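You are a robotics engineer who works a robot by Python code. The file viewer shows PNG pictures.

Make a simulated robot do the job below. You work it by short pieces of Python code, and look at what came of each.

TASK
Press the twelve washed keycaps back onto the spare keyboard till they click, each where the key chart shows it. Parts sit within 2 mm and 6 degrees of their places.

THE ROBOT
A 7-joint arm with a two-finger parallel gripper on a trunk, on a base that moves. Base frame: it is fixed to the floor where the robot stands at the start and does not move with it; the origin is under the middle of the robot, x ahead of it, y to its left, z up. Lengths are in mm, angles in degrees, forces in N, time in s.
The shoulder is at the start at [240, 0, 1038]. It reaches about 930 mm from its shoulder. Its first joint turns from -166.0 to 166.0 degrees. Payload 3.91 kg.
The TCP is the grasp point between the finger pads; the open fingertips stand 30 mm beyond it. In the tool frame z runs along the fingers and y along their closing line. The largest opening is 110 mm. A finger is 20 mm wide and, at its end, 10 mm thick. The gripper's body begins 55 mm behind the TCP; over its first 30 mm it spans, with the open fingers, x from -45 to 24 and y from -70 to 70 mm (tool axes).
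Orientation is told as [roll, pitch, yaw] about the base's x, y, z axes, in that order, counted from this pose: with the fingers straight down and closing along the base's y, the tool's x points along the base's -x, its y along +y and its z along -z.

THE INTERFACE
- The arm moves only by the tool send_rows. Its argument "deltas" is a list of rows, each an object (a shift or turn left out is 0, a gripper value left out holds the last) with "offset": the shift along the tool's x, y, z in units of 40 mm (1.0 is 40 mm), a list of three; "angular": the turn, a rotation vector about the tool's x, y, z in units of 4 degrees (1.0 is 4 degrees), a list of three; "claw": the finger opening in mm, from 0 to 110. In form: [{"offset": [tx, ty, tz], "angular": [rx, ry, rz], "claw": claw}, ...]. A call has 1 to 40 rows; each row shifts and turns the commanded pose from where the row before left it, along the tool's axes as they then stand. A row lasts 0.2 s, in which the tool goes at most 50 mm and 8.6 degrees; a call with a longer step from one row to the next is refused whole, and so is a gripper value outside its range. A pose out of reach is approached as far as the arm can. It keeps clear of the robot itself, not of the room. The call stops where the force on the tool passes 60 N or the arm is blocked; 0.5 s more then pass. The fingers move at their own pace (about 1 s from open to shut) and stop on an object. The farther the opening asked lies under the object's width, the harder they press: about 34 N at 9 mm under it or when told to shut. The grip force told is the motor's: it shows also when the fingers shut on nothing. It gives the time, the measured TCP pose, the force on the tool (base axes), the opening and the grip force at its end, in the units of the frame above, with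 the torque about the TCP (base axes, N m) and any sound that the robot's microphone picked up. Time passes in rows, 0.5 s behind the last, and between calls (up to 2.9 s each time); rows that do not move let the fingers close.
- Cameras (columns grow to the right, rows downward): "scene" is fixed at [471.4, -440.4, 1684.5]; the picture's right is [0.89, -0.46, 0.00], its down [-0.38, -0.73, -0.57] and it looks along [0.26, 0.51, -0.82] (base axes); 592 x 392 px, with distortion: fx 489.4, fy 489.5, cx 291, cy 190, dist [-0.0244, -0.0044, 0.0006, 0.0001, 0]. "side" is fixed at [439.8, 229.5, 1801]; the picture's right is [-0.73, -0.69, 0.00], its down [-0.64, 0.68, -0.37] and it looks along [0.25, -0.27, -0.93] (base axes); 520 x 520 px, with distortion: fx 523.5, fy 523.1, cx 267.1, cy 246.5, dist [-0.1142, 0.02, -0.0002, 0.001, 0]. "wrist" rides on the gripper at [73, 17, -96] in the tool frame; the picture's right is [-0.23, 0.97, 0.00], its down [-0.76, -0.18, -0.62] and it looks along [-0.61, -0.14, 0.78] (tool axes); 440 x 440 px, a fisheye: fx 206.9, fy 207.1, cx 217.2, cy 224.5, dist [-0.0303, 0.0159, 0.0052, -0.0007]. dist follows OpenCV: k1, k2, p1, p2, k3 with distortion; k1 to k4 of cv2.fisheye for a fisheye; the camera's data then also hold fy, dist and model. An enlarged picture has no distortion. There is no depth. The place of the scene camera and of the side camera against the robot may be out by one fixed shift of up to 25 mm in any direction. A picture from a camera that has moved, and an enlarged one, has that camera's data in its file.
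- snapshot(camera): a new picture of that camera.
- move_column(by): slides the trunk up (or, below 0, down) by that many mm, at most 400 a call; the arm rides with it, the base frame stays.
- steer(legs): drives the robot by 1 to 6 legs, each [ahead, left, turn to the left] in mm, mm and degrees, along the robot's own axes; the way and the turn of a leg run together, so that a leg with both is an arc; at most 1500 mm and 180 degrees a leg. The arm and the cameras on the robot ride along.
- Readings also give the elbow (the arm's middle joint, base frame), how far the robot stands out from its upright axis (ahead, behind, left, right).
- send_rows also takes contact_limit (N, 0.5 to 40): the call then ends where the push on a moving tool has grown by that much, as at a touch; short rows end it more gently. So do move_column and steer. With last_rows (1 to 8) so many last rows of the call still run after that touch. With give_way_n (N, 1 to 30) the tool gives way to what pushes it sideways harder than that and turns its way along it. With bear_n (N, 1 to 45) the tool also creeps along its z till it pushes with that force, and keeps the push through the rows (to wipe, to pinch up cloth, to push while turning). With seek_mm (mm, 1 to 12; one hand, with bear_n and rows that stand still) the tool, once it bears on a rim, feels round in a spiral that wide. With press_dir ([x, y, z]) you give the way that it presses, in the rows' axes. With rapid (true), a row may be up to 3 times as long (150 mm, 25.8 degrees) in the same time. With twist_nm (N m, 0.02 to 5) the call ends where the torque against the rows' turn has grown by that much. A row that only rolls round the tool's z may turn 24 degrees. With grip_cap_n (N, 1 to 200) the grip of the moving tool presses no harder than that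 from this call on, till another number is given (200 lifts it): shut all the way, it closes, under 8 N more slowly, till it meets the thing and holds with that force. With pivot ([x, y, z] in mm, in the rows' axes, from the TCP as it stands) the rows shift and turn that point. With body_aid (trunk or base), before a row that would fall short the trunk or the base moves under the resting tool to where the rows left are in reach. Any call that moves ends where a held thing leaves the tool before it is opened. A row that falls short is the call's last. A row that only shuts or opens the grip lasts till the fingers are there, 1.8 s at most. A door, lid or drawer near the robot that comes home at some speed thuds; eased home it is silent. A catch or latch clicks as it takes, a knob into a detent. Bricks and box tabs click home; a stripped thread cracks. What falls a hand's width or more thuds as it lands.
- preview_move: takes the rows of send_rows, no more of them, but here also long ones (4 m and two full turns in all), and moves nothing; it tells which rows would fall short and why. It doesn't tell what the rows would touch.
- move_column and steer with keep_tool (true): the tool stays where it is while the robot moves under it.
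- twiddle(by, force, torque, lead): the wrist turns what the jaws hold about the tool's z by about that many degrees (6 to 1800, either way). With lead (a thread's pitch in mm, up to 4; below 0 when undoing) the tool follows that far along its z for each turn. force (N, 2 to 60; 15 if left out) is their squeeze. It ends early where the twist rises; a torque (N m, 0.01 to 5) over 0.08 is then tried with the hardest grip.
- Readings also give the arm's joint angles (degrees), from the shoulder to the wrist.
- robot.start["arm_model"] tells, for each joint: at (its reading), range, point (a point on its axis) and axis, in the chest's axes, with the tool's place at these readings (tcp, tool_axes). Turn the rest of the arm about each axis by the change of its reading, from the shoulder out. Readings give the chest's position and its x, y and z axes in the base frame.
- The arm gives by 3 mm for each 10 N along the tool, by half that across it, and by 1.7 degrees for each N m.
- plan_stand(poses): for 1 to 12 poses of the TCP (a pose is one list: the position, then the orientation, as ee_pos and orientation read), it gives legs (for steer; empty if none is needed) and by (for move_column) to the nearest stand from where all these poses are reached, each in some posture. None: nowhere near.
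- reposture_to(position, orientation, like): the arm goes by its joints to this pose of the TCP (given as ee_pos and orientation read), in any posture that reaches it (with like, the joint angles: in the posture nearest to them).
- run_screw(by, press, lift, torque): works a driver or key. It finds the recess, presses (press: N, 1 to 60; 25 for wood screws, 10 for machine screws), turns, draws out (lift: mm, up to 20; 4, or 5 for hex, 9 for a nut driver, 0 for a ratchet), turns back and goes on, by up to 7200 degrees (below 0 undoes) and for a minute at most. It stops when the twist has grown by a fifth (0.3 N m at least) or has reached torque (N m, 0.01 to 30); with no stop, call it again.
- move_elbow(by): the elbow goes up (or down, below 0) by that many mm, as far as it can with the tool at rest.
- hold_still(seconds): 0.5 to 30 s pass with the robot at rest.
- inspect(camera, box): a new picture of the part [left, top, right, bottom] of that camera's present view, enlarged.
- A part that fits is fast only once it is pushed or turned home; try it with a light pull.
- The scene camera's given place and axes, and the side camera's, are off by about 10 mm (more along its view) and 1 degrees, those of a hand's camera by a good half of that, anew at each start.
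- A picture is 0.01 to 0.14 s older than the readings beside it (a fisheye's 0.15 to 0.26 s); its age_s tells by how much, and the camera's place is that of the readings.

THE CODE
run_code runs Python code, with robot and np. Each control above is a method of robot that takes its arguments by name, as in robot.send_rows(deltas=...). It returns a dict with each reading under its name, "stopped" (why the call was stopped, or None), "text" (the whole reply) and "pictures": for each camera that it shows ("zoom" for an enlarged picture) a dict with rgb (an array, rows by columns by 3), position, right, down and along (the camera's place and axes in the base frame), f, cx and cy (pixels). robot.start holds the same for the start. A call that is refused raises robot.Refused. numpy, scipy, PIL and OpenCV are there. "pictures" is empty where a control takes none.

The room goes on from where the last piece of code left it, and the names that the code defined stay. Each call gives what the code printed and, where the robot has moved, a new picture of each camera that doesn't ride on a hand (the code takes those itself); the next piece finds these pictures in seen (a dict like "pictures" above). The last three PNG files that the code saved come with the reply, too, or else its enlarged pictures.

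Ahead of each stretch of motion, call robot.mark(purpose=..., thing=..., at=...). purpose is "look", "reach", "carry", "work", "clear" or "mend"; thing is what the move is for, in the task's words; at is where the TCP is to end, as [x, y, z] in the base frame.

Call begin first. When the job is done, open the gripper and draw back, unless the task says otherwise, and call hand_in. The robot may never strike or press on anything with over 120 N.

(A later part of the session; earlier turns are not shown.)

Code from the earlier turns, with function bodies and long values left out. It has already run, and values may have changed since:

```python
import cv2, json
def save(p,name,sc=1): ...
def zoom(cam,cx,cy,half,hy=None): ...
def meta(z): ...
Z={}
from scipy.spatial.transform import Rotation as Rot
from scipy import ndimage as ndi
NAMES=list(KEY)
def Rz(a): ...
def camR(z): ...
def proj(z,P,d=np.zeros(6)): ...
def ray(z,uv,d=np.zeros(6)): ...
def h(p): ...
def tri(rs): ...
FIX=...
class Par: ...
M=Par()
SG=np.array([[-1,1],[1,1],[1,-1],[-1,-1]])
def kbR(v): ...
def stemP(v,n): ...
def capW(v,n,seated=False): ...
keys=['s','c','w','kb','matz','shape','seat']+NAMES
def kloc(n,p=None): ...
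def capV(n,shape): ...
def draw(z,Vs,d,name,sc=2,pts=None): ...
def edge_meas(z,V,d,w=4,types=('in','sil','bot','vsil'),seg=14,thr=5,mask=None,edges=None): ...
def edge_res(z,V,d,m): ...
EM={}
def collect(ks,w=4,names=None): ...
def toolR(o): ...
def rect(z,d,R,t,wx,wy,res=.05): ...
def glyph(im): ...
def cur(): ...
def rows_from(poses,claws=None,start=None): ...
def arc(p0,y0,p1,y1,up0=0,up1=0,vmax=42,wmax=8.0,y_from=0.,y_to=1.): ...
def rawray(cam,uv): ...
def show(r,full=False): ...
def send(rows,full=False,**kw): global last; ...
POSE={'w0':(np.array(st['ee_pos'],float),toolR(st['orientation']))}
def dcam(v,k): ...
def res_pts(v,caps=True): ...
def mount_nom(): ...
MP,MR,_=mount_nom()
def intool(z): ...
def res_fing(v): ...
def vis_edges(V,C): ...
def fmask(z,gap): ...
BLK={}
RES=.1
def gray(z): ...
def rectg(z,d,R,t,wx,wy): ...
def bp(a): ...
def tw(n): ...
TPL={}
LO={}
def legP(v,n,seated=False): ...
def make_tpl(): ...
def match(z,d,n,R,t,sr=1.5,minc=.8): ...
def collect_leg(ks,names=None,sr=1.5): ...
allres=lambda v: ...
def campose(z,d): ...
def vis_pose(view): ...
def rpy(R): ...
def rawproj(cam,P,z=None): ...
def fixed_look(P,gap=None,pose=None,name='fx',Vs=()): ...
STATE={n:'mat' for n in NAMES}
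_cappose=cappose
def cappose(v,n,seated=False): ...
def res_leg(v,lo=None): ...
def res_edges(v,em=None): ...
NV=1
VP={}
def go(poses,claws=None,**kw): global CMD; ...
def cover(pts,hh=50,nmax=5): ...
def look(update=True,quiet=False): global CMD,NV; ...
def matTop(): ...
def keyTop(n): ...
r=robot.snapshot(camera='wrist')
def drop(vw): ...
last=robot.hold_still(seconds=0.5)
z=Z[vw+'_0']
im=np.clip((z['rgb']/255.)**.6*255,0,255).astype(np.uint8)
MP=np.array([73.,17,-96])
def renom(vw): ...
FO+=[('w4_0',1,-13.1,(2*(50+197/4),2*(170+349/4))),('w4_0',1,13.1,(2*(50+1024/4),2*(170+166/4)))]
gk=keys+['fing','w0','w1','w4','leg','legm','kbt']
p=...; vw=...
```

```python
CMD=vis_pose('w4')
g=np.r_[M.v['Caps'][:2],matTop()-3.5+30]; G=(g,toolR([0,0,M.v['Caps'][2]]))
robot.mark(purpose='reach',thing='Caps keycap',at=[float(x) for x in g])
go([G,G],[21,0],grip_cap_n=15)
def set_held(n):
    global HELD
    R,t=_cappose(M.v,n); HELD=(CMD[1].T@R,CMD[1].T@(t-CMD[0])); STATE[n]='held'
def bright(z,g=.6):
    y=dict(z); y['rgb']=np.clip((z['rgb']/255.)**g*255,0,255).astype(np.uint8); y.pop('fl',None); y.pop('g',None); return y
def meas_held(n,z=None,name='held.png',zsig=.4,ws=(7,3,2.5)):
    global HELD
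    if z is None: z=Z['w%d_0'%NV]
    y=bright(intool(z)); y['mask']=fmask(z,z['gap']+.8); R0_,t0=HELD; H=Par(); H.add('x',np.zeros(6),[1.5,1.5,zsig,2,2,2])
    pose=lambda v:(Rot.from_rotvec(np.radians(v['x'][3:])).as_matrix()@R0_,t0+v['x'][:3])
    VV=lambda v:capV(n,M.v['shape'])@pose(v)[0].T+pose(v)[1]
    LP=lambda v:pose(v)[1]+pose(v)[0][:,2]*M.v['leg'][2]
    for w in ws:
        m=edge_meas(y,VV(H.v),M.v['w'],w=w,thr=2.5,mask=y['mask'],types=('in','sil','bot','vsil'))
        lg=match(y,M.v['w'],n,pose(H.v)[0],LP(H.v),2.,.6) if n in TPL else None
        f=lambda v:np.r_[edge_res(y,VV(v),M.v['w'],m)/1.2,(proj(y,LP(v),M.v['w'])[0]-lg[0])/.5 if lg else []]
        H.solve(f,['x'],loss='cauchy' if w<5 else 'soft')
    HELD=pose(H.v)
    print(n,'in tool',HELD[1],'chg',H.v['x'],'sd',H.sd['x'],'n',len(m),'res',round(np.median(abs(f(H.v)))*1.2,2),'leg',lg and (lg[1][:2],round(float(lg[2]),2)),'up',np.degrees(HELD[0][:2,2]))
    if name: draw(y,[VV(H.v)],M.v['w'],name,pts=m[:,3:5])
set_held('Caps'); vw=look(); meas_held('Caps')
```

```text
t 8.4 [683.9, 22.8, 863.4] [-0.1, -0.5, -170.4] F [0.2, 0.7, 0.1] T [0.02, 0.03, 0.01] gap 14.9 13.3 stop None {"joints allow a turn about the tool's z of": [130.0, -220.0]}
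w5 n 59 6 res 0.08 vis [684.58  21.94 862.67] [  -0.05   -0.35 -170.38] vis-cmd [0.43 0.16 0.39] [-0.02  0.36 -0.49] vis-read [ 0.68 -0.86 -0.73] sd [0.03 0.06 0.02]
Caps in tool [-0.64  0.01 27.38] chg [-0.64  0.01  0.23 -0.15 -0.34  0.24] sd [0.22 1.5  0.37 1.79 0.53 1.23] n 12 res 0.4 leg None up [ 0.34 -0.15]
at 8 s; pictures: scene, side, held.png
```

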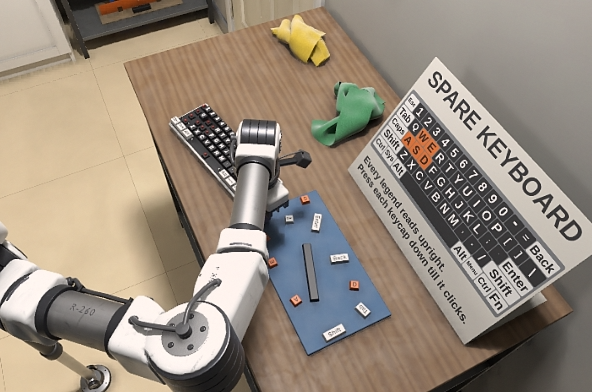

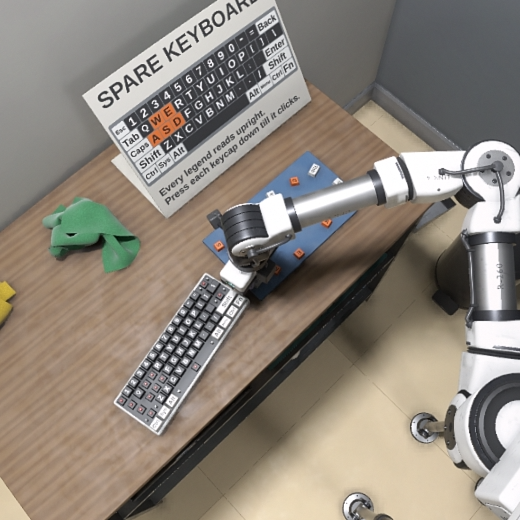

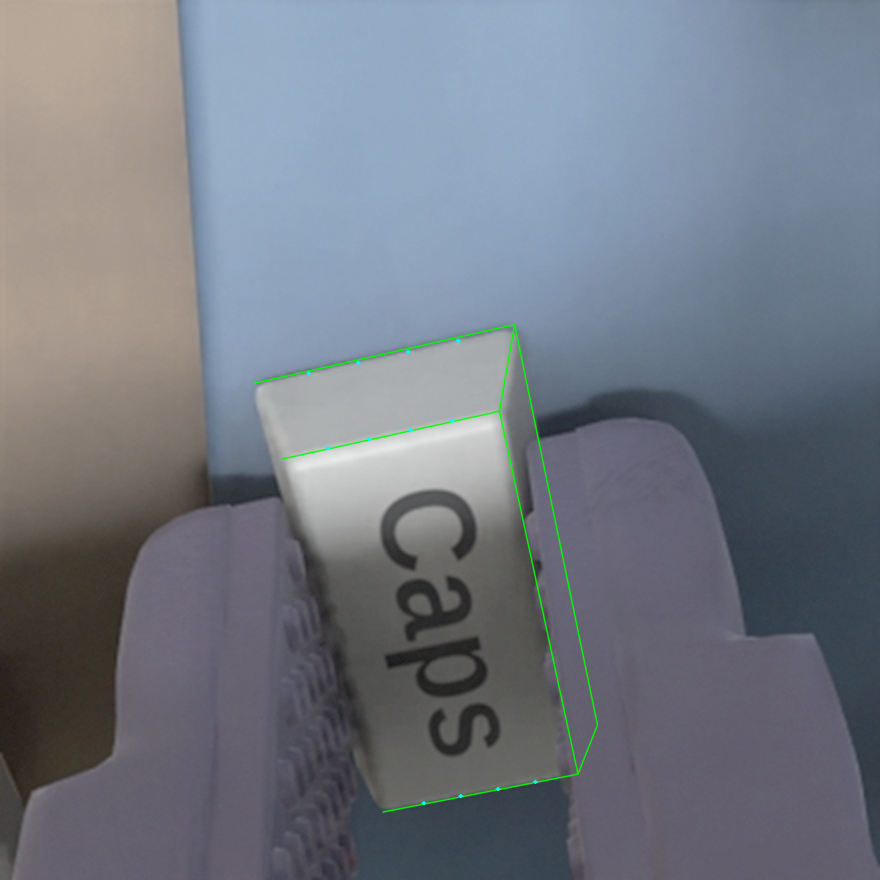

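```python
def flat(a,dark):
    a=cv2.GaussianBlur(a,(0,0),1.5)
    if not dark: return a
    b=cv2.morphologyEx(a,cv2.MORPH_CLOSE,cv2.getStructuringElement(cv2.MORPH_ELLIPSE,(29,29)),borderType=cv2.BORDER_REPLICATE)
    return a/(cv2.GaussianBlur(b,(0,0),3)+1)
def match(z,d,n,R,t,sr=1.5,minc=.8):
    o=rectg(z,d,R,t,tw(n)+sr,5+sr)
    if not o: return None
    s=round(sr/RES)
    if not o[1][s+6:-s-6,s+6:-s-6].all(): return None
    dark=n not in BLK
    c=cv2.matchTemplate(flat(o[0],dark),flat(TPL[n],dark),cv2.TM_CCOEFF_NORMED)
    iy,ix=np.unravel_index(c.argmax(),c.shape)
    if c[iy,ix]<minc or iy in(0,c.shape[0]-1) or ix in(0,c.shape[1]-1): return None
    sub=lambda a,b,e:.5*(a-e)/(a-2*b+e)
    off=np.array([(ix+sub(*c[iy,ix-1:ix+2])-(c.shape[1]-1)/2)*RES,-(iy+sub(*c[iy-1:iy+2,ix])-(c.shape[0]-1)/2)*RES,0])
    return proj(z,t+R@off,d)[0],off,c[iy,ix]
YAW=-170.
def yaw_now():
    global YAW
    y=rpy(CMD[1])[2]; YAW=y+360*round((YAW-y)/360); return YAW
def place_pose(n,above,Q=None):
    Rk,t=_cappose(M.v,n,True)
    if Q is None: Q=Rk@HELD[0].T; Q=toolR([0,0,rpy(Q)[2]])
    return t+[0,0,above]-Q@HELD[1],Q
def clear_kb(ps,n=None):
    out=[]
    for p,R in ps:
        V=np.array([[x,y,30] for x in(-10,10) for y in(-24,24)],float)
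        if n: V=np.r_[V,capV(n,M.v['shape'])@HELD[0].T+HELD[1]]
        L=(V@R.T+p-M.v['kb'][:3])@kbR(M.v)
        out.append(np.linalg.norm(np.maximum(0,np.c_[abs(L[:,0])-149,abs(L[:,1])-54,L[:,2]-5.2]),axis=1).min())
    return np.array(out)
meas_held('Caps',name=None)
P,Q=place_pose('Caps',10)
ps=arc(CMD[0],yaw_now(),P,rpy(Q)[2],85,45,y_from=.1,y_to=.85)
print(len(ps),clear_kb(ps,'Caps'))
robot.mark(purpose='carry',thing='Caps keycap',at=[float(x) for x in place_pose('Caps',3)[0]])
go(ps+ps[-1:]); YAW=rpy(Q)[2]
def rel(n):
    Rk,t=_cappose(M.v,n,True); R=CMD[1]@HELD[0]; c=CMD[0]+CMD[1]@HELD[1]
    b=c-R[:,2]*M.v['shape'][2]; e=Rk.T@(b-t)+[0,0,M.v['shape'][2]]
    print('cap foot vs seat (u,v,z)',e,'rot',np.degrees(Rot.from_matrix(Rk.T@R).as_rotvec()),'tips above key tops',round((CMD[0]+CMD[1][:,2]*30)[2]-keyTop(n)[2],2)); return e
vw=look(); meas_held('Caps'); rel('Caps')
save(robot.snapshot(camera='wrist')['pictures']['wrist'],'w.png',2)
```

```text
Caps in tool [-0.81  0.08 27.6 ] chg [-0.17  0.07  0.22 -0.06 -0.15  0.14] sd [0.21 0.08 0.36 1.79 0.56 1.22] n 12 res 0.64 leg (array([ 0.11, -0.02]), 0.98) up [ 0.49 -0.21]
16 [ 9.2  24.43 38.34 44.93 48.25 49.91 50.52 50.34 49.52 48.09 45.96 42.87 37.8  28.15 11.19  0.9 ]
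t 12.0 [656.4, 332.6, 886.1] [0.1, 0.2, -78.6] F [-0.6, -0.1, -0.1] T [-0.01, -0.01, 0.01] gap 14.9 13.0 stop None {"joints allow a turn about the tool's z of": [190.0, -150.0]}
w6 n 3 0 res 0.08 vis [658.66 332.47 888.52] [  0.41   0.1  -78.54] vis-cmd [-0.11  0.36  2.41] [ 0.18 -0.38  0.32] vis-read [ 2.26 -0.13  2.42] sd [0.37 0.36 0.17]
Caps in tool [-0.73  0.1  27.68] chg [ 0.08  0.02  0.08  0.07 -0.34 -0.05] sd [0.19 0.08 0.35 1.78 0.51 1.13] n 12 res 0.25 leg (array([ 0.22, -0.04]), 0.98) up [ 0.83 -0.14]
cap foot vs seat (u,v,z) [-0.39  0.27 12.33] rot [ 0.48 -0.7   0.36] tips above key tops 9.36
at 12 s; pictures: scene, side, held.png, w.png
```

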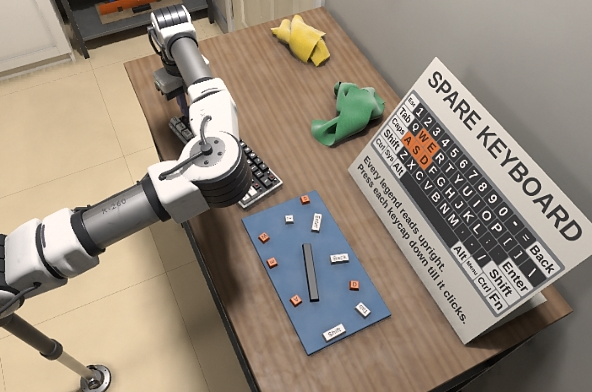

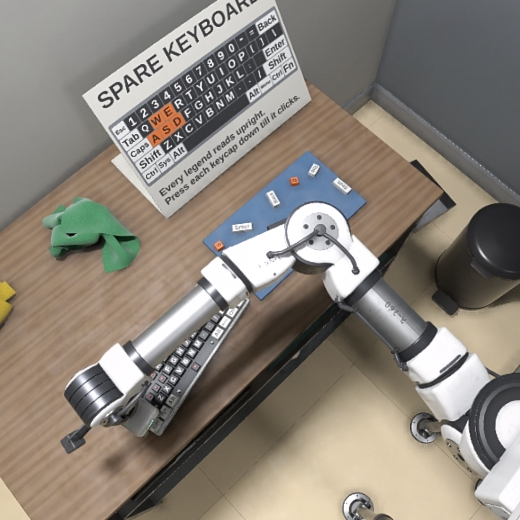

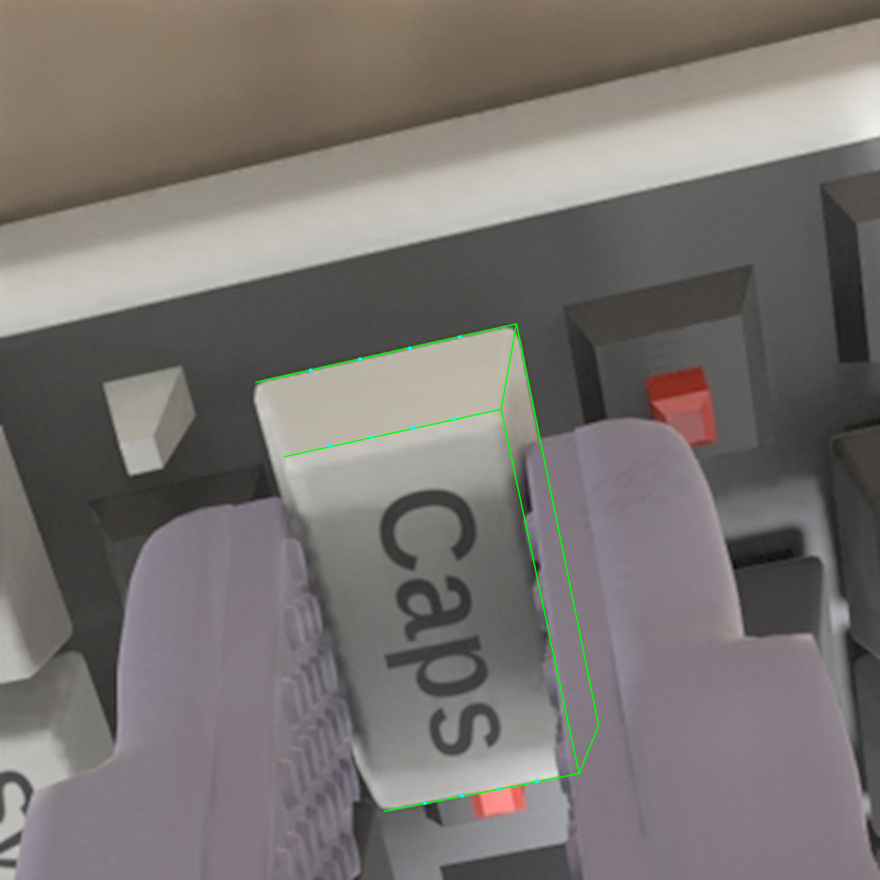

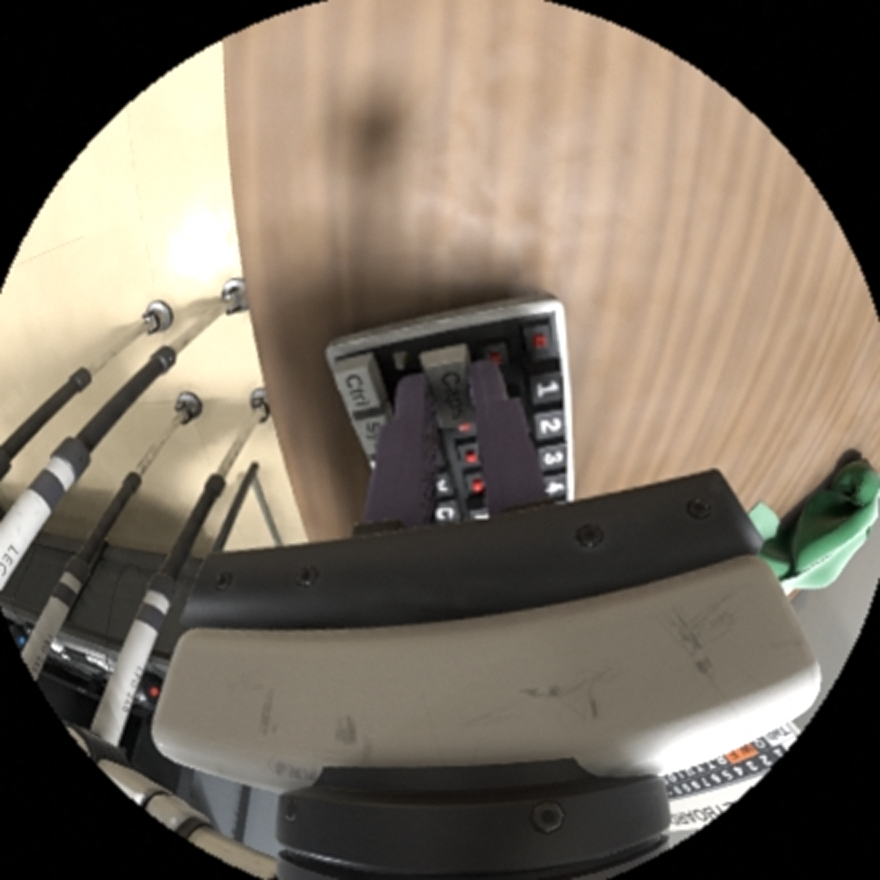

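```python
def fmask(z,gap):
    m=np.zeros(z['rgb'].shape[:2],np.uint8); y=intool(z)
    for s in (-1,1):
        for prof in ([(-.3,30.4),(11,30.4),(-.3,-45),(12,-45),(12.5,16)],[(-.3,16),(16,16),(16.5,-45),(-.3,-45)]):
            P=np.array([[x,s*(gap/2+yy),zz] for x in(-10.3,10.3) for yy,zz in prof])
            cv2.fillConvexPoly(m,cv2.convexHull(np.int32(proj(y,P,M.v['w']))),1)
    # gripper body
    zz=robot.start['pictures']['wrist']; K=np.array([[zz['f'],0,zz['cx']],[0,zz['fy'],zz['cy']],[0,0,1]])
    b=np.array([[[101,276],[170,266],[230,258],[300,246],[359,232],[382,265],[230,330],[92,312]]],float)
    u=cv2.fisheye.undistortPoints(b,K,zz['dist'])[0]*z['f']+[z['cx'],z['cy']]
    cv2.fillPoly(m,[np.int32(u)],1)
    return m>0
M.add('stem',[1.3,2.0,1.2,4.0],[.3,.3,.5,.6]); M.add('plate',[143.5,48.5,-9.],[2,2,3])
def stemV(v,n):
    a,b,c,e=v['stem']; L=np.r_[np.c_[SG*a,np.zeros(4)],np.c_[SG*b,-c*np.ones(4)],np.c_[SG*b,-e*np.ones(4)]]
    return L@kbR(v).T+stemP(v,n)
def plateV(v):
    a,b,c=v['plate']; return np.c_[SG*[a,b],c*np.ones(4)]@kbR(v).T+v['kb'][:3]
from scipy.spatial import ConvexHull
def hullc(q):
    q=q[ConvexHull(q).vertices]; x,y=q.T; x1,y1=np.roll(x,-1),np.roll(y,-1); c=x*y1-x1*y; A=c.sum()/2
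    return np.array([((x+x1)*c).sum()/6/A,((y+y1)*c).sum()/6/A,np.sqrt(abs(A))])
def occl(z,d,skip=None):
    m=z['mask'].astype(np.uint8) if 'mask' in z else np.zeros(z['rgb'].shape[:2],np.uint8); C,_=ray(z,(0,0),d)
    for n in list(FIX)+list(z.get('on',())):
        R,t=_cappose(M.v,n,True); V=capV(n,M.v['shape'])@R.T+t
        if ((V-C)@z['along']).min()>20:
            q=proj(z,V,d)
            if abs(q).max()<4000: cv2.fillConvexPoly(m,cv2.convexHull(np.int32(np.round(q))),1)
    return m
SO={};PO={}
def collect_kb(ks,w=4):
    for k in ks:
        z=Z[k]; d=dcam(M.v,k); oc=occl(z,d); im=z['rgb'].astype(float); Hh,Ww=oc.shape; C,_=ray(z,(0,0),d)
        red=im[...,0]-(im[...,1]+im[...,2])/2; lab,nn=ndi.label(ndi.binary_fill_holes((red>28)&(red/(im[...,0]+10)>.33)))
        for n in NAMES:
            SO.pop((k,n),None)
            if n in z.get('on',()) or k[0]=='s' or (stemP(M.v,n)-C)@z['along']<30: continue
            q=proj(z,stemV(M.v,n),d)
            if q.min()<3 or q[:,0].max()>Ww-4 or q[:,1].max()>Hh-4: continue
            m=np.zeros_like(oc); cv2.fillConvexPoly(m,cv2.convexHull(np.int32(np.round(q))),1)
            if (m&oc).any(): continue
            l=lab[m>0]; l=l[l>0]
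            if len(l)<.15*m.sum(): continue
            ys,xs=np.where(lab==np.bincount(l).argmax()); hc=hullc(q)
            if abs(np.sqrt(len(xs))/hc[2]-1)<.2: SO[k,n]=np.array([xs.mean(),ys.mean(),np.sqrt(len(xs))])
        V=plateV(M.v); out=[]; oc=cv2.dilate(oc,np.ones((2*int(w)+5,)*2,np.uint8))>0
        for i in range(4):
            j=(i+1)%4; ns=28 if i%2==0 else 10
            for s in range(ns):
                a,b=V[i]+(V[j]-V[i])*s/ns,V[i]+(V[j]-V[i])*(s+1)/ns
                m=edge_meas(z,np.array([a,b]),d,w=w,seg=1000,thr=12,mask=oc,edges=[(0,1,'in')])
                for r in m: out.append([i,j,(s+r[2])/ns,*r[3:]])
        PO.pop(k,None)
        if out: PO[k]=np.array(out)
def res_kb(v,ks=None):
    V=plateV(v)
    return np.concatenate([(hullc(proj(Z[k],stemV(v,n),dcam(v,k)))-u)/[.5,.5,1.] for (k,n),u in SO.items() if ks is None or k in ks]+[edge_res(Z[k],V,dcam(v,k),m)/.6 for k,m in PO.items() if ks is None or k in ks]+[[]])
def look(update=True,quiet=False,boxes=None):
    global NV,CMD
    NV+=1; vw='w%d'%NV; POSE[vw]=cur(); p,R=CMD; gap=last['finger_gap']
    names=[n for n in TPL if n in FIX or STATE[n]=='mat']
    P=(np.array([legP(M.v,n) for n in names]+[stemP(M.v,n) for n in NAMES])-p)@R
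    U=rawproj('wrist',P); near=np.linalg.norm(P[:,:2]-[40,0],axis=1)<170
    base=[(226,184,37),(272,196,50),(180,200,50)]
    U=[u for u,nr in zip(U,near) if nr and u[1]<262-(u[0]-217)*.14-6 and not any(abs(u-b[:2]).max()<b[2]-10 for b in base)]
    ks=[]
    for i,b in enumerate(boxes or base+cover(U,nmax=3)):
        k='%s_%d'%(vw,i); z=Z[k]=zoom('wrist',*b); z['mask']=fmask(z,gap); z['gap']=gap; ks.append(k); z['on']=[n for n in NAMES if STATE[n] in('on','set')]
        for n in NAMES:
            if STATE[n]=='held':
                V=capV(n,M.v['shape'])*1.05@HELD[0].T+HELD[1]; m=z['mask'].astype(np.uint8)
                cv2.fillConvexPoly(m,cv2.convexHull(np.int32(proj(intool(z),V,M.v['w']))),1); z['mask']=m>0
    renom(vw); M.add(vw,np.zeros(6),[1,1,1,.15,.15,.15])
    for sr,w in((3.,14),(1.,3)):
        collect_leg(ks,names,sr); lo={a:b for a,b in LO.items() if a[0] in ks}; em={}
        if sr<2 or len(lo)<3: collect_kb(ks,w)
        if sr<2:
            collect(ks,3,[n for n in NAMES if STATE[n]=='mat'] or ['Fn']); em={a:b for a,b in EM.items() if a[0] in ks}
        M.solve(lambda v:np.r_[res_leg(v,lo),res_edges(v,em),res_kb(v,ks)],[vw],loss='cauchy' if sr<2 else 'soft',nfev=30)
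    q,Q=vis_pose(vw); VP[vw]=(q,Q,p,R); rk=res_kb(M.v,ks)
    if not quiet: print(vw,'n',len(lo),len(em),len(rk),'res',round(np.median(abs(res_leg(M.v,lo)))*.3,2),len(rk) and round(np.median(abs(rk))*.5,2),'vis',q,rpy(Q),'tip vis-cmd',q+Q[:,2]*33-p-R[:,2]*33,'vis-read',q-POSE[vw][0])
    if update: CMD=(q,Q)
    return vw
drop('w6'); drop('w5'); vw=look(); M.s[vw]=np.array([.6,.6,.6,.12,.12,.12])
ks=[k for k in Z if k.split('_')[0] in('s','c','w0','w1','w4',vw)]
collect_kb(ks,6)
allres=lambda v:np.r_[res_pts(v,False)*.5,res_edges(v),res_fing(v),res_leg(v),res_kb(v)]
M.solve(res_kb,['stem','plate']); collect_kb(ks,3)
gk=keys+['fing','w0','w1','w4',vw,'leg','legm','kbt','stem','plate']
o=M.solve(allres,gk,nfev=15,loss='cauchy')
print(len(SO),np.median(abs(res_kb(M.v))))
for k in gk: print(k,M.v[k],M.sd[k])
for a in('w0','w1','w4',vw):
    p,R=vis_pose(a); print(p,rpy(R),POSE[a][0],rpy(POSE[a][1]))
CMD=vis_pose(vw); meas_held('Caps',name=None); rel('Caps')
def overlay(vw,name='o.png',idx=(2,1)):
    ims=[]
    for i in idx:
        k='%s_%d'%(vw,i); z=Z[k]; d=dcam(M.v,k)
        pts=[proj(z,stemV(M.v,n),d) for (kk,n) in SO if kk==k]+[PO[k][:,3:5] for kk in PO if kk==k]+[[u] for (kk,n),u in LO.items() if kk==k]
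        y=bright(z); y['rgb'][cv2.Canny(z['mask'].astype(np.uint8)*255,1,2)>0]=(255,255,0)
        ims.append(draw(y,[],d,None,pts=np.concatenate(pts) if pts else None))
    save(np.hstack(ims),name)
overlay(vw)
```

```text
w7 n 5 0 9 res 0.08 0.65 vis [658.77 332.52 888.6 ] [  0.28   0.11 -78.58] tip vis-cmd [0.04 0.04 0.08] vis-read [ 2.37 -0.08  2.5 ]
40 0.3365113579343205
s [ 1.68 -2.15 19.77 -0.08 -0.5   0.14] [0.79 0.74 0.74 0.04 0.05 0.09]
c [ 8.33  5.71  5.24 -0.95  1.51  0.01] [1.09 0.84 0.71 0.04 0.06 0.08]
w [-5.3   1.88 -9.38  0.04 -0.59  0.46] [0.28 0.41 0.64 0.08 0.1  0.09]
kb [681.75 207.45 843.76 -79.09] [0.38 0.35 0.78 0.1 ]
matz [826.33] [0.77]
shape [17.64 14.08  8.2 ] [0.03 0.01 0.05]
seat [4.19] [0.12]
Esc [728.98  -9.95 -22.79] [0.37 0.38 0.46]
Back [ 772.8  -131.26  -19.63] [0.5  0.43 0.25]
Tab [ 756.76 -238.58 -255.66] [0.65 0.42 0.41]
W [ 665.71  -23.66 -166.99] [0.38 0.34 0.54]
E [ 655.34  -78.91 -271.6 ] [0.44 0.34 0.43]
Caps [ 683.8    21.87 -169.69] [0.35 0.35 0.22]
A [ 659.34 -166.24 -171.81] [0.55 0.34 0.52]
S [ 780.36   16.51 -190.35] [0.35 0.43 0.38]
D [ 769.18 -190.88  -33.65] [0.59 0.43 0.61]
Enter [ 774.1   -42.44 -128.91] [0.4  0.43 0.15]
Shift [ 689.83 -249.79   -0.25] [0.67 0.36 0.29]
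Space [ 711.03 -128.61 -111.87] [0.5  0.37 0.11]
fing [ 9.64 30.02  0.71] [0.13 0.5  0.14]
w0 [ 0.05 -0.66 -0.14  0.04  0.02  0.02] [0.39 0.4  0.36 0.08 0.07 0.07]
w1 [ 0.6   0.86 -2.19  0.11  0.24 -0.08] [0.38 0.4  0.36 0.08 0.07 0.07]
w4 [ 0.3  -0.42  0.53  0.17 -0.02 -0.01] [0.38 0.39 0.36 0.08 0.07 0.07]
w7 [ 0.85  0.63 -1.25 -0.1   0.13  0.03] [0.49 0.4  0.35 0.1  0.1  0.07]
leg [-0.03 -0.05  0.73] [0.02 0.02 0.03]
legm [-0.01 -0.01] [0.02 0.02]
kbt [ 0.08 -0.03] [0.03 0.02]
stem [2.07 2.16 1.2  2.69] [0.08 0.09 0.5  0.27]
plate [142.66  47.57  -8.73] [0.03 0.03 0.13]
[ 515.56   28.43 1074.08] [0.03 0.09 0.  ] [ 515.9   27.8 1074.6] [0. 0. 0.]
[687.24  20.24 907.32] [   0.28    0.01 -169.59] [686.3  21.1 905.6] [   0.1    0.  -169.8]
[684.09  21.75 859.61] [  -0.17    0.39 -169.84] [683.5  22.8 860.1] [  -0.2    0.2 -169.9]
[657.68 332.5  887.88] [  0.25   0.1  -78.56] [656.4 332.6 886.1] [  0.1   0.2 -78.6]
Caps in tool [-0.79  0.1  27.75] chg [-0.06  0.    0.07  0.08 -0.03 -0.08] sd [0.19 0.08 0.35 1.78 0.51 1.13] n 12 res 0.21 leg (array([ 0.22, -0.04]), 0.98) up [ 0.86 -0.06]
cap foot vs seat (u,v,z) [-0.29  0.3  12.25] rot [ 0.24 -0.73  0.28] tips above key tops 9.35
at 12 s; pictures: o.png
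```

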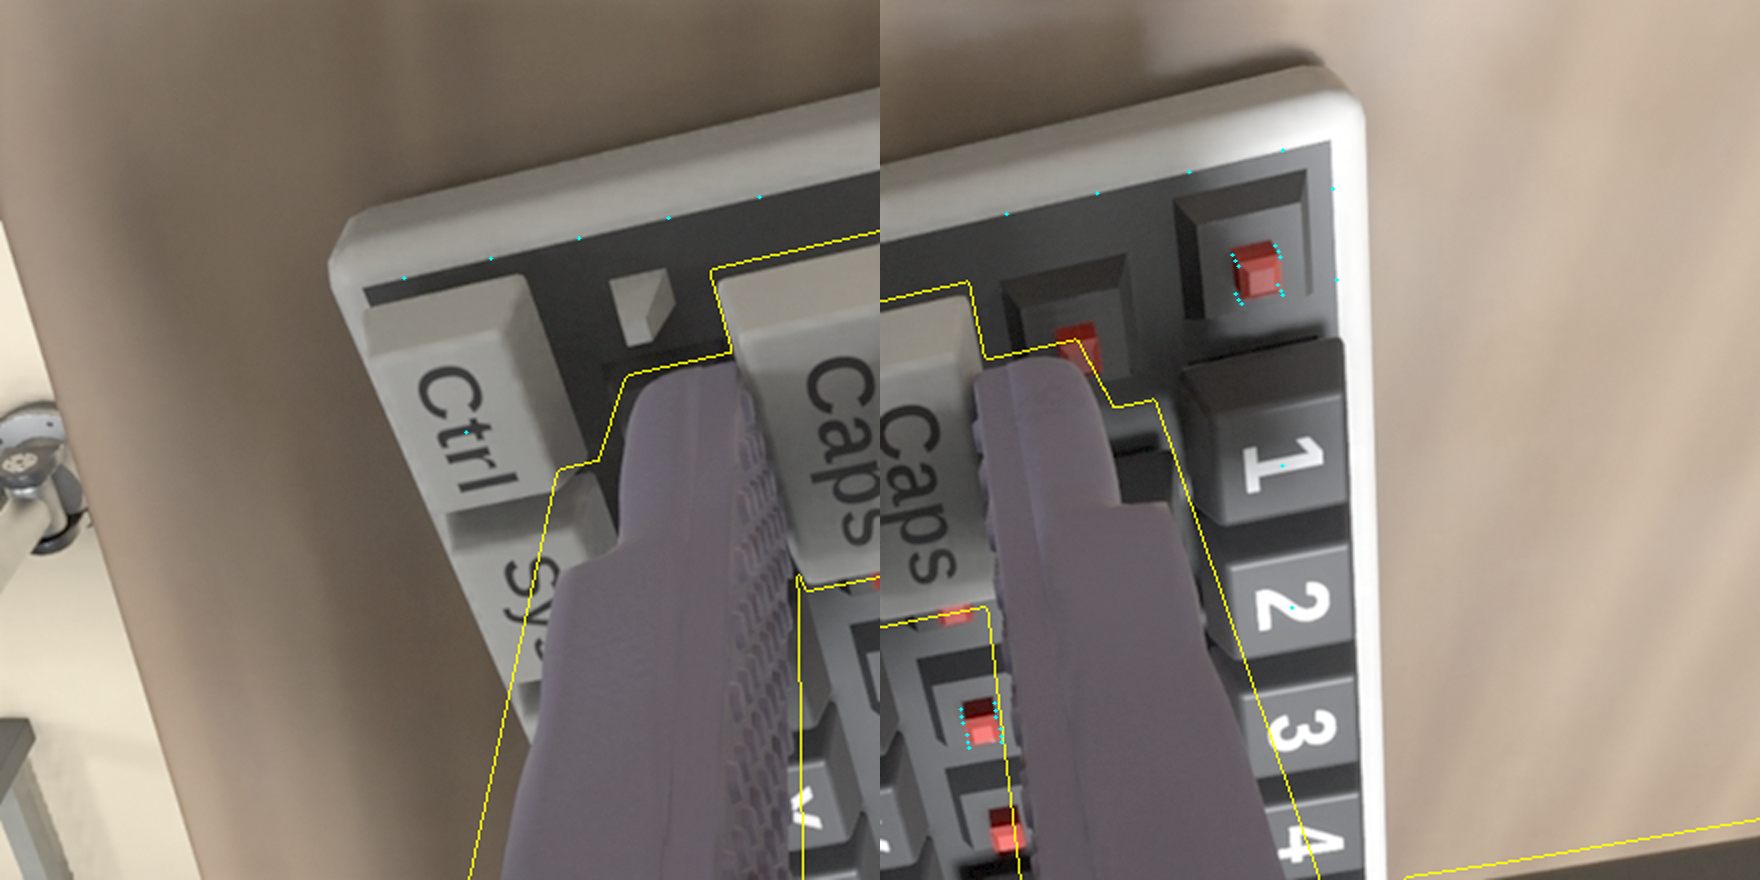

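```python
def fmask(z,gap):
    m=np.zeros(z['rgb'].shape[:2],np.uint8); y=intool(z)
    for s in (-1,1):
        for prof in ([(-.1,30.3),(11,30.3),(-.1,-45),(11,-45),(12,16)],[(-.1,15),(15,15),(13,-12),(-.1,-12)],[(-.1,-12),(13,-12),(13.5,-45),(-.1,-45)]):
            P=np.array([[x,s*(gap/2+yy),zz] for x in(-10.2,10.2) for yy,zz in prof])
            cv2.fillConvexPoly(m,cv2.convexHull(np.int32(proj(y,P,M.v['w']))),1)
    zz=robot.start['pictures']['wrist']; K=np.array([[zz['f'],0,zz['cx']],[0,zz['fy'],zz['cy']],[0,0,1]])
    b=np.array([[[101,276],[170,266],[230,258],[300,246],[359,232],[382,265],[230,330],[92,312]]],float)
    u=cv2.fisheye.undistortPoints(b,K,zz['dist'])[0]*z['f']+[z['cx'],z['cy']]
    cv2.fillPoly(m,[np.int32(u)],1)
    return m>0
def res_kb(v,ks=None):
    V=plateV(v)
    return np.concatenate([(hullc(proj(Z[k],stemV(v,n),dcam(v,k)))-u)/[1.5,1.5,3.] for (k,n),u in SO.items() if ks is None or k in ks]+[edge_res(Z[k],V,dcam(v,k),m)/.6 for k,m in PO.items() if ks is None or k in ks]+[[]])
def line(P,Q,fr):
    p,R=CMD; rv=Rot.from_matrix(Q@R.T).as_rotvec(); out=[]
    for f in fr:
        g=min(1,f*1.8); out.append((np.r_[p[:2]+(P[:2]-p[:2])*g,p[2]+(P[2]-p[2])*f],Rot.from_rotvec(rv*g).as_matrix()@R))
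    return out
def foot_pose(n,above,turn=True):
    Rk,t=_cappose(M.v,n,True); Q=CMD[1]
    if turn: Q=Rz(-np.degrees(Rot.from_matrix(Rk.T@Q@HELD[0]).as_rotvec())[2])@Q
    Hh=M.v['shape'][2]
    return t+[0,0,above-Hh]-Q@(HELD[1]-HELD[0][:,2]*Hh),Q
go(line(*foot_pose('Caps',5.5),[.4,.8,1,1]))
vw=look(); meas_held('Caps'); rel('Caps')
```

```text
t 12.8 [656.5, 331.2, 879.7] [0.3, 0.2, -79.1] F [-0.5, -0.2, -0.4] T [0.0, 0.02, -0.01] gap 14.9 13.1 stop None {"joints allow a turn about the tool's z of": [190.0, -150.0]}
w8 n 4 0 26 res 0.12 0.1 vis [656.88 332.16 879.59] [  0.27   0.24 -78.99] tip vis-cmd [-0.57  0.08 -1.54] vis-read [ 0.38  0.96 -0.11]
Caps in tool [-0.82  0.11 27.8 ] chg [-0.03  0.01  0.05  0.54 -0.08  0.53] sd [0.19 0.08 0.35 1.72 0.51 1.02] n 13 res 0.26 leg (array([ 0.23, -0.05]), 0.98) up [0.94 0.49]
cap foot vs seat (u,v,z) [-0.16 -0.62  3.91] rot [-0.28 -0.67 -0.67] tips above key tops 1.06
at 13 s; pictures: scene, side, held.png
```

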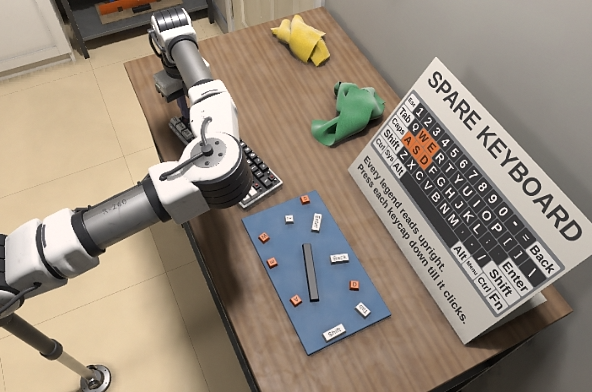

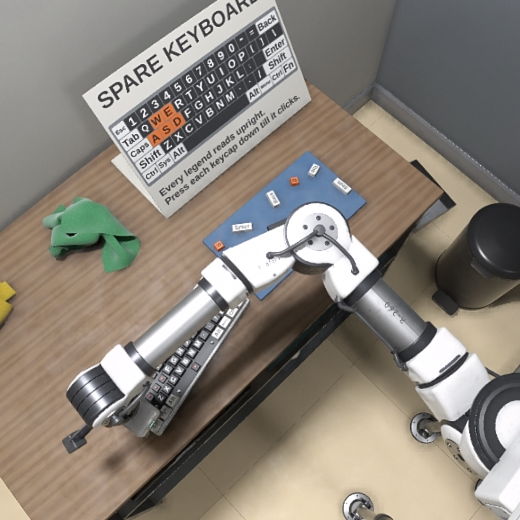

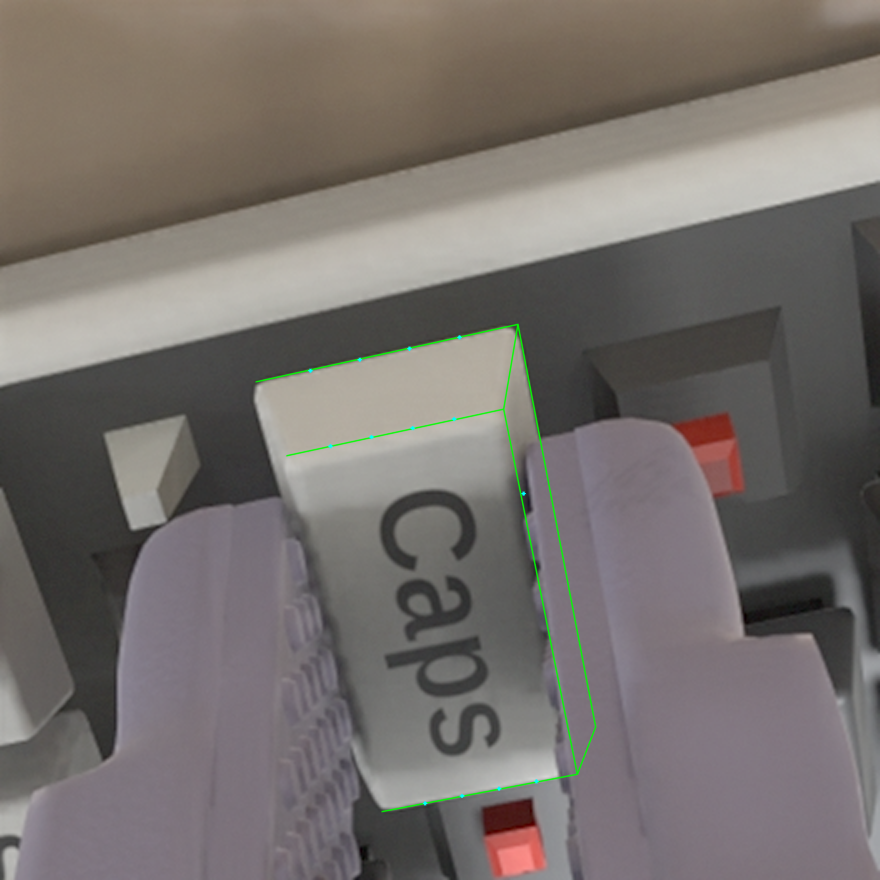

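```python
def set_held(n):
    global HELD,HELD0
    R,t=_cappose(M.v,n); Rh=CMD[1].T@R; th=CMD[1].T@(t-CMD[0]); th[1]=0.05
    HELD=HELD0=(np.round(Rh),th); STATE[n]='held'
def meas_held(n,z=None,name='held.png',zsig=.4,psig=2,ws=(7,3,2.5)):
    global HELD
    if z is None: z=Z['w%d_0'%NV]
    y=bright(intool(z)); y['mask']=fmask(z,z['gap']); R0_,t0=HELD0; H=Par(); H.add('x',np.zeros(6),[1.5,.4,zsig,.5,psig,.5])
    pose=lambda v:(Rot.from_rotvec(np.radians(v['x'][3:])).as_matrix()@R0_,t0+v['x'][:3])
    VV=lambda v:capV(n,M.v['shape'])@pose(v)[0].T+pose(v)[1]
    LP=lambda v:pose(v)[1]+pose(v)[0][:,2]*M.v['leg'][2]
    for w in ws:
        m=edge_meas(y,VV(H.v),M.v['w'],w=w,thr=2.5,mask=y['mask'],types=('in','sil','bot','vsil'))
        lg=match(y,M.v['w'],n,pose(H.v)[0],LP(H.v),2.,.6) if n in TPL else None
        f=lambda v:np.r_[edge_res(y,VV(v),M.v['w'],m)/1.5,(proj(y,LP(v),M.v['w'])[0]-lg[0])/.7 if lg else []]
        H.solve(f,['x'],loss='cauchy' if w<5 else 'soft')
    HELD=pose(H.v)
    print(n,'in tool',HELD[1],'rot',H.v['x'][3:],'n',len(m),'res',round(np.median(abs(f(H.v)))*1.5,2),'leg',lg and (lg[1][:2],round(float(lg[2]),2)))
    if name: draw(y,[VV(H.v)],M.v['w'],name,pts=m[:,3:5])
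HELD0=(np.round(HELD[0]),np.array([-.7,.05,27.55]))
def settle():
    global last
    last=robot.hold_still(seconds=0.5); show(last)
settle(); vw=look(); meas_held('Caps'); rel('Caps')
```

```text
t 13.3 [656.5, 331.1, 879.8] [0.3, 0.2, -79.1] F [-0.3, 0.1, -0.1] T [-0.01, -0.02, 0.0] gap 14.9 12.9 stop None {'mean force': [-0.16, -0.18, -0.04]}
w9 n 4 0 26 res 0.11 0.08 vis [656.94 332.33 879.42] [  0.29   0.25 -79.06] tip vis-cmd [ 0.06  0.18 -0.18] vis-read [ 0.44  1.23 -0.38]
Caps in tool [-0.72  0.11 27.59] rot [-0.02 -0.77  0.05] n 11 res 0.35 leg (array([ 0.2 , -0.03]), 0.98)
cap foot vs seat (u,v,z) [-0.44 -0.45  3.95] rot [ 0.24 -0.49 -0.02] tips above key tops 0.89
at 13 s; pictures: scene, side, held.png
```

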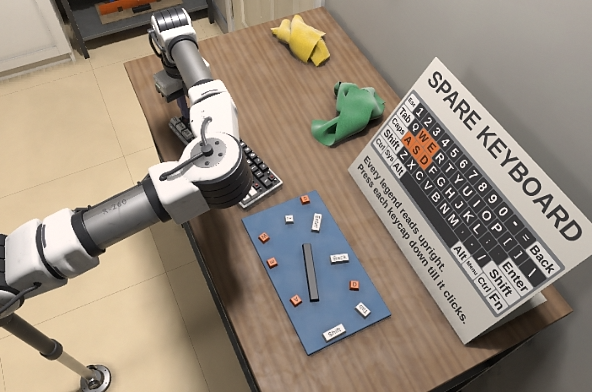

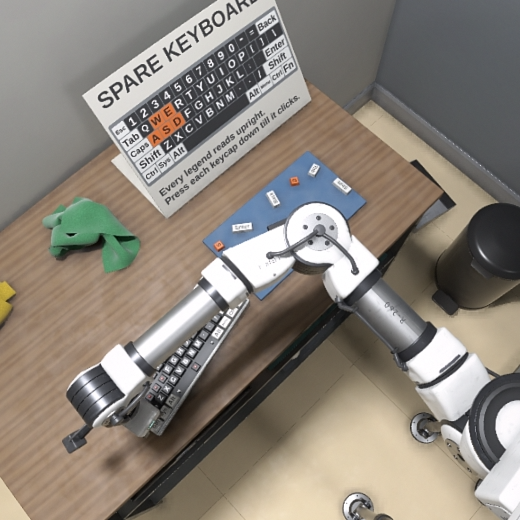

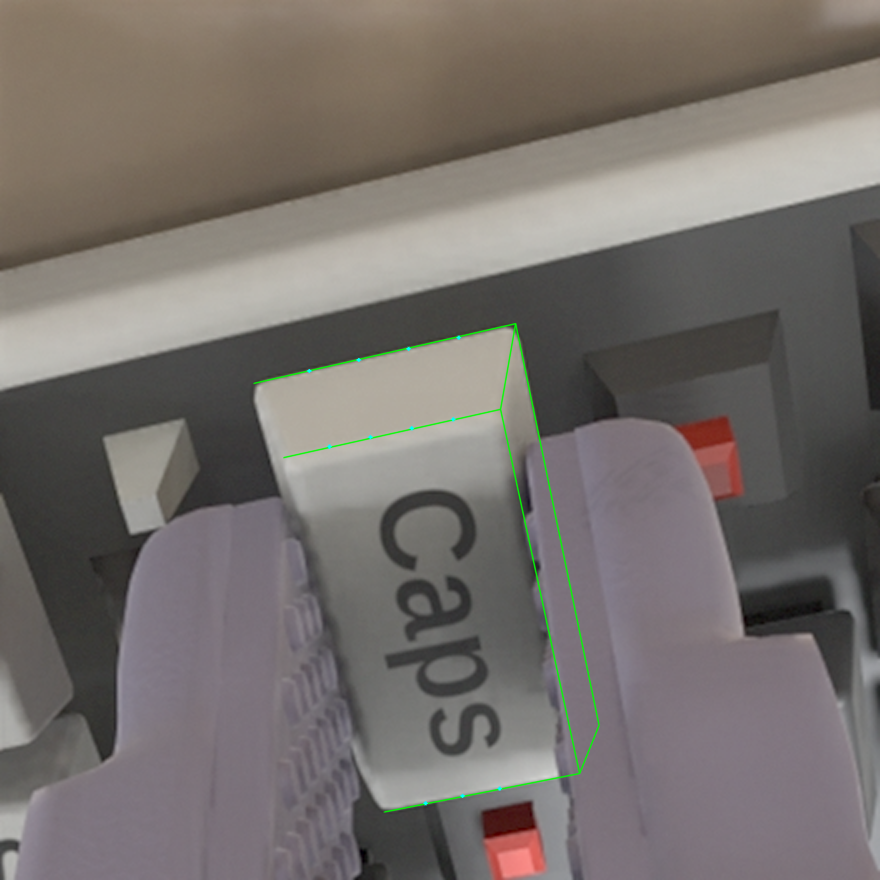

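```python
P,Q=foot_pose('Caps',-0.5,False); p=CMD[0]
ps=[(np.r_[P[:2],z],Q) for z in np.linspace(p[2]-.3,P[2],9)]
robot.mark(purpose='work',thing='Caps keycap',at=[float(x) for x in P])
r=go(ps,contact_limit=3,full=True)
settle(); vw=look(); meas_held('Caps'); rel('Caps')
```

```text
time_s: 15.8
ee_pos: [656.9, 332.7, 877.3]
orientation: [0.3, 0.2, -79.1]
wrist_force: [0.6, 0.4, 0.8]
torque: [-0.02, 0.01, 0.01]
finger_gap: 14.9
grip_force: 12.9
joint angles: [9.7, 99.6, -92.2, 96.1, -80.8, 86.6, -15.0]
elbow: [597.2, -26.2, 1096.3]
joints allow a turn about the tool's z of: [190.0, -150.0]
trunk travel left (down, up): [-554.0, 129.0]
robot x, y, heading: [1.6, -0.6, -0.2]
stands out: [716.0, 340.0, 433.0, 340.0]
chest position: [139.9, 0.2, 1039.0]
chest axes: [[1.0, 0.0, 0.0001], [0.0, 1.0, 0.0], [-0.0001, 0.0, 1.0]]
stopped in row 9: the force on the tool changed by as much as was asked; the commanded pose now lies on the row's line, as far along as the tool got
t 16.3 [656.9, 332.7, 877.3] [0.3, 0.2, -79.1] F [0.2, -0.5, 1.2] T [0.02, 0.0, 0.02] gap 14.9 13.1 stop None {'mean force': [-0.13, -0.15, 0.69]}
w10 n 7 0 31 res 0.13 0.11 vis [657.85 331.84 876.44] [  0.31   0.19 -79.04] tip vis-cmd [ 0.41 -0.18  1.46] vis-read [ 0.95 -0.86 -0.86]
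Caps in tool [-0.72  0.11 27.58] rot [-0.02 -0.73  0.03] n 11 res 0.35 leg (array([ 0.2 , -0.03]), 0.98)
cap foot vs seat (u,v,z) [0.25 0.36 0.97] rot [ 0.25 -0.52  0.02] tips above key tops -2.1
at 16 s; pictures: scene, side, held.png
```

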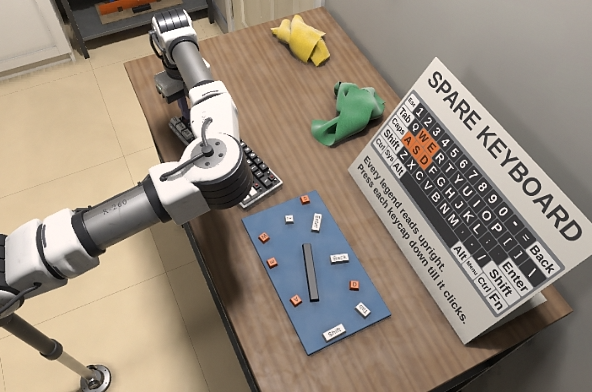

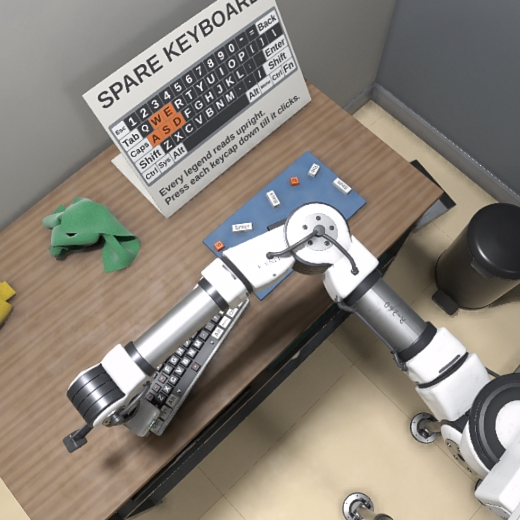

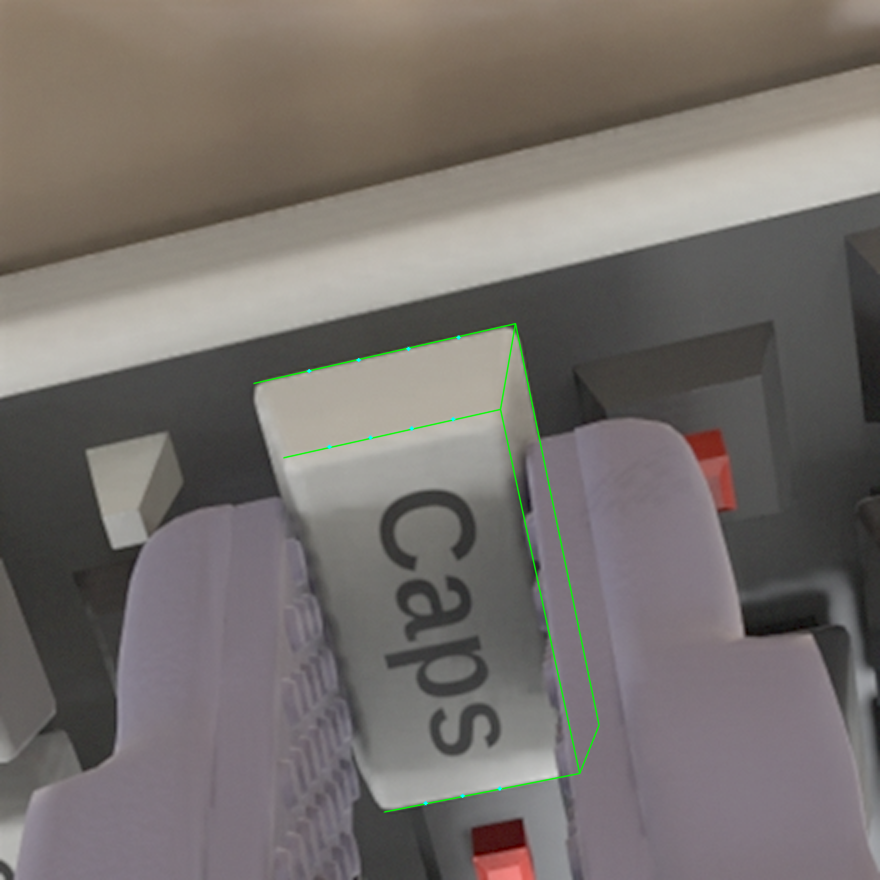

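```python
p,Q=CMD
ps=[(p-[0,0,z],Q) for z in np.arange(1,7)]
r=go(ps,contact_limit=14,full=True)
settle(); vw=look(); meas_held('Caps',zsig=1); rel('Caps')
```

```text
time_s: 17.7
ee_pos: [655.2, 332.4, 877.8]
orientation: [0.4, 0.2, -79.1]
wrist_force: [-0.6, -0.1, 12.1]
torque: [-0.09, -0.02, -0.01]
finger_gap: 14.8
grip_force: 13.1
joint angles: [9.7, 99.5, -92.4, 96.1, -81.1, 86.5, -14.9]
elbow: [595.2, -26.1, 1094.9]
joints allow a turn about the tool's z of: [190.0, -150.0]
trunk travel left (down, up): [-554.0, 129.0]
robot x, y, heading: [1.6, -0.6, -0.2]
stands out: [716.0, 340.0, 433.0, 340.0]
chest position: [138.4, -1.2, 1039.5]
chest axes: [[1.0, 0.0, 0.0008], [0.0, 1.0, 0.0004], [-0.0008, -0.0004, 1.0]]
heard: snap
t 18.2 [655.2, 332.4, 877.7] [0.4, 0.1, -79.1] F [0.1, -0.5, 11.5] T [-0.11, 0.03, 0.01] gap 14.8 12.3 stop None {'mean force': [-0.34, -0.53, 10.8]}
w11 n 7 0 31 res 0.1 0.1 vis [657.58 332.01 875.22] [  0.44   0.17 -79.03] tip vis-cmd [-0.2   0.18  4.79] vis-read [ 2.38 -0.39 -2.48]
Caps in tool [-0.74  0.09 27.57] rot [-0.03 -0.96  0.05] n 11 res 0.23 leg (array([ 0.19, -0.03]), 0.98)
cap foot vs seat (u,v,z) [ 0.09  0.19 -0.23] rot [ 0.39 -0.76  0.01] tips above key tops -3.31
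at 18 s; pictures: scene, side, held.png
```

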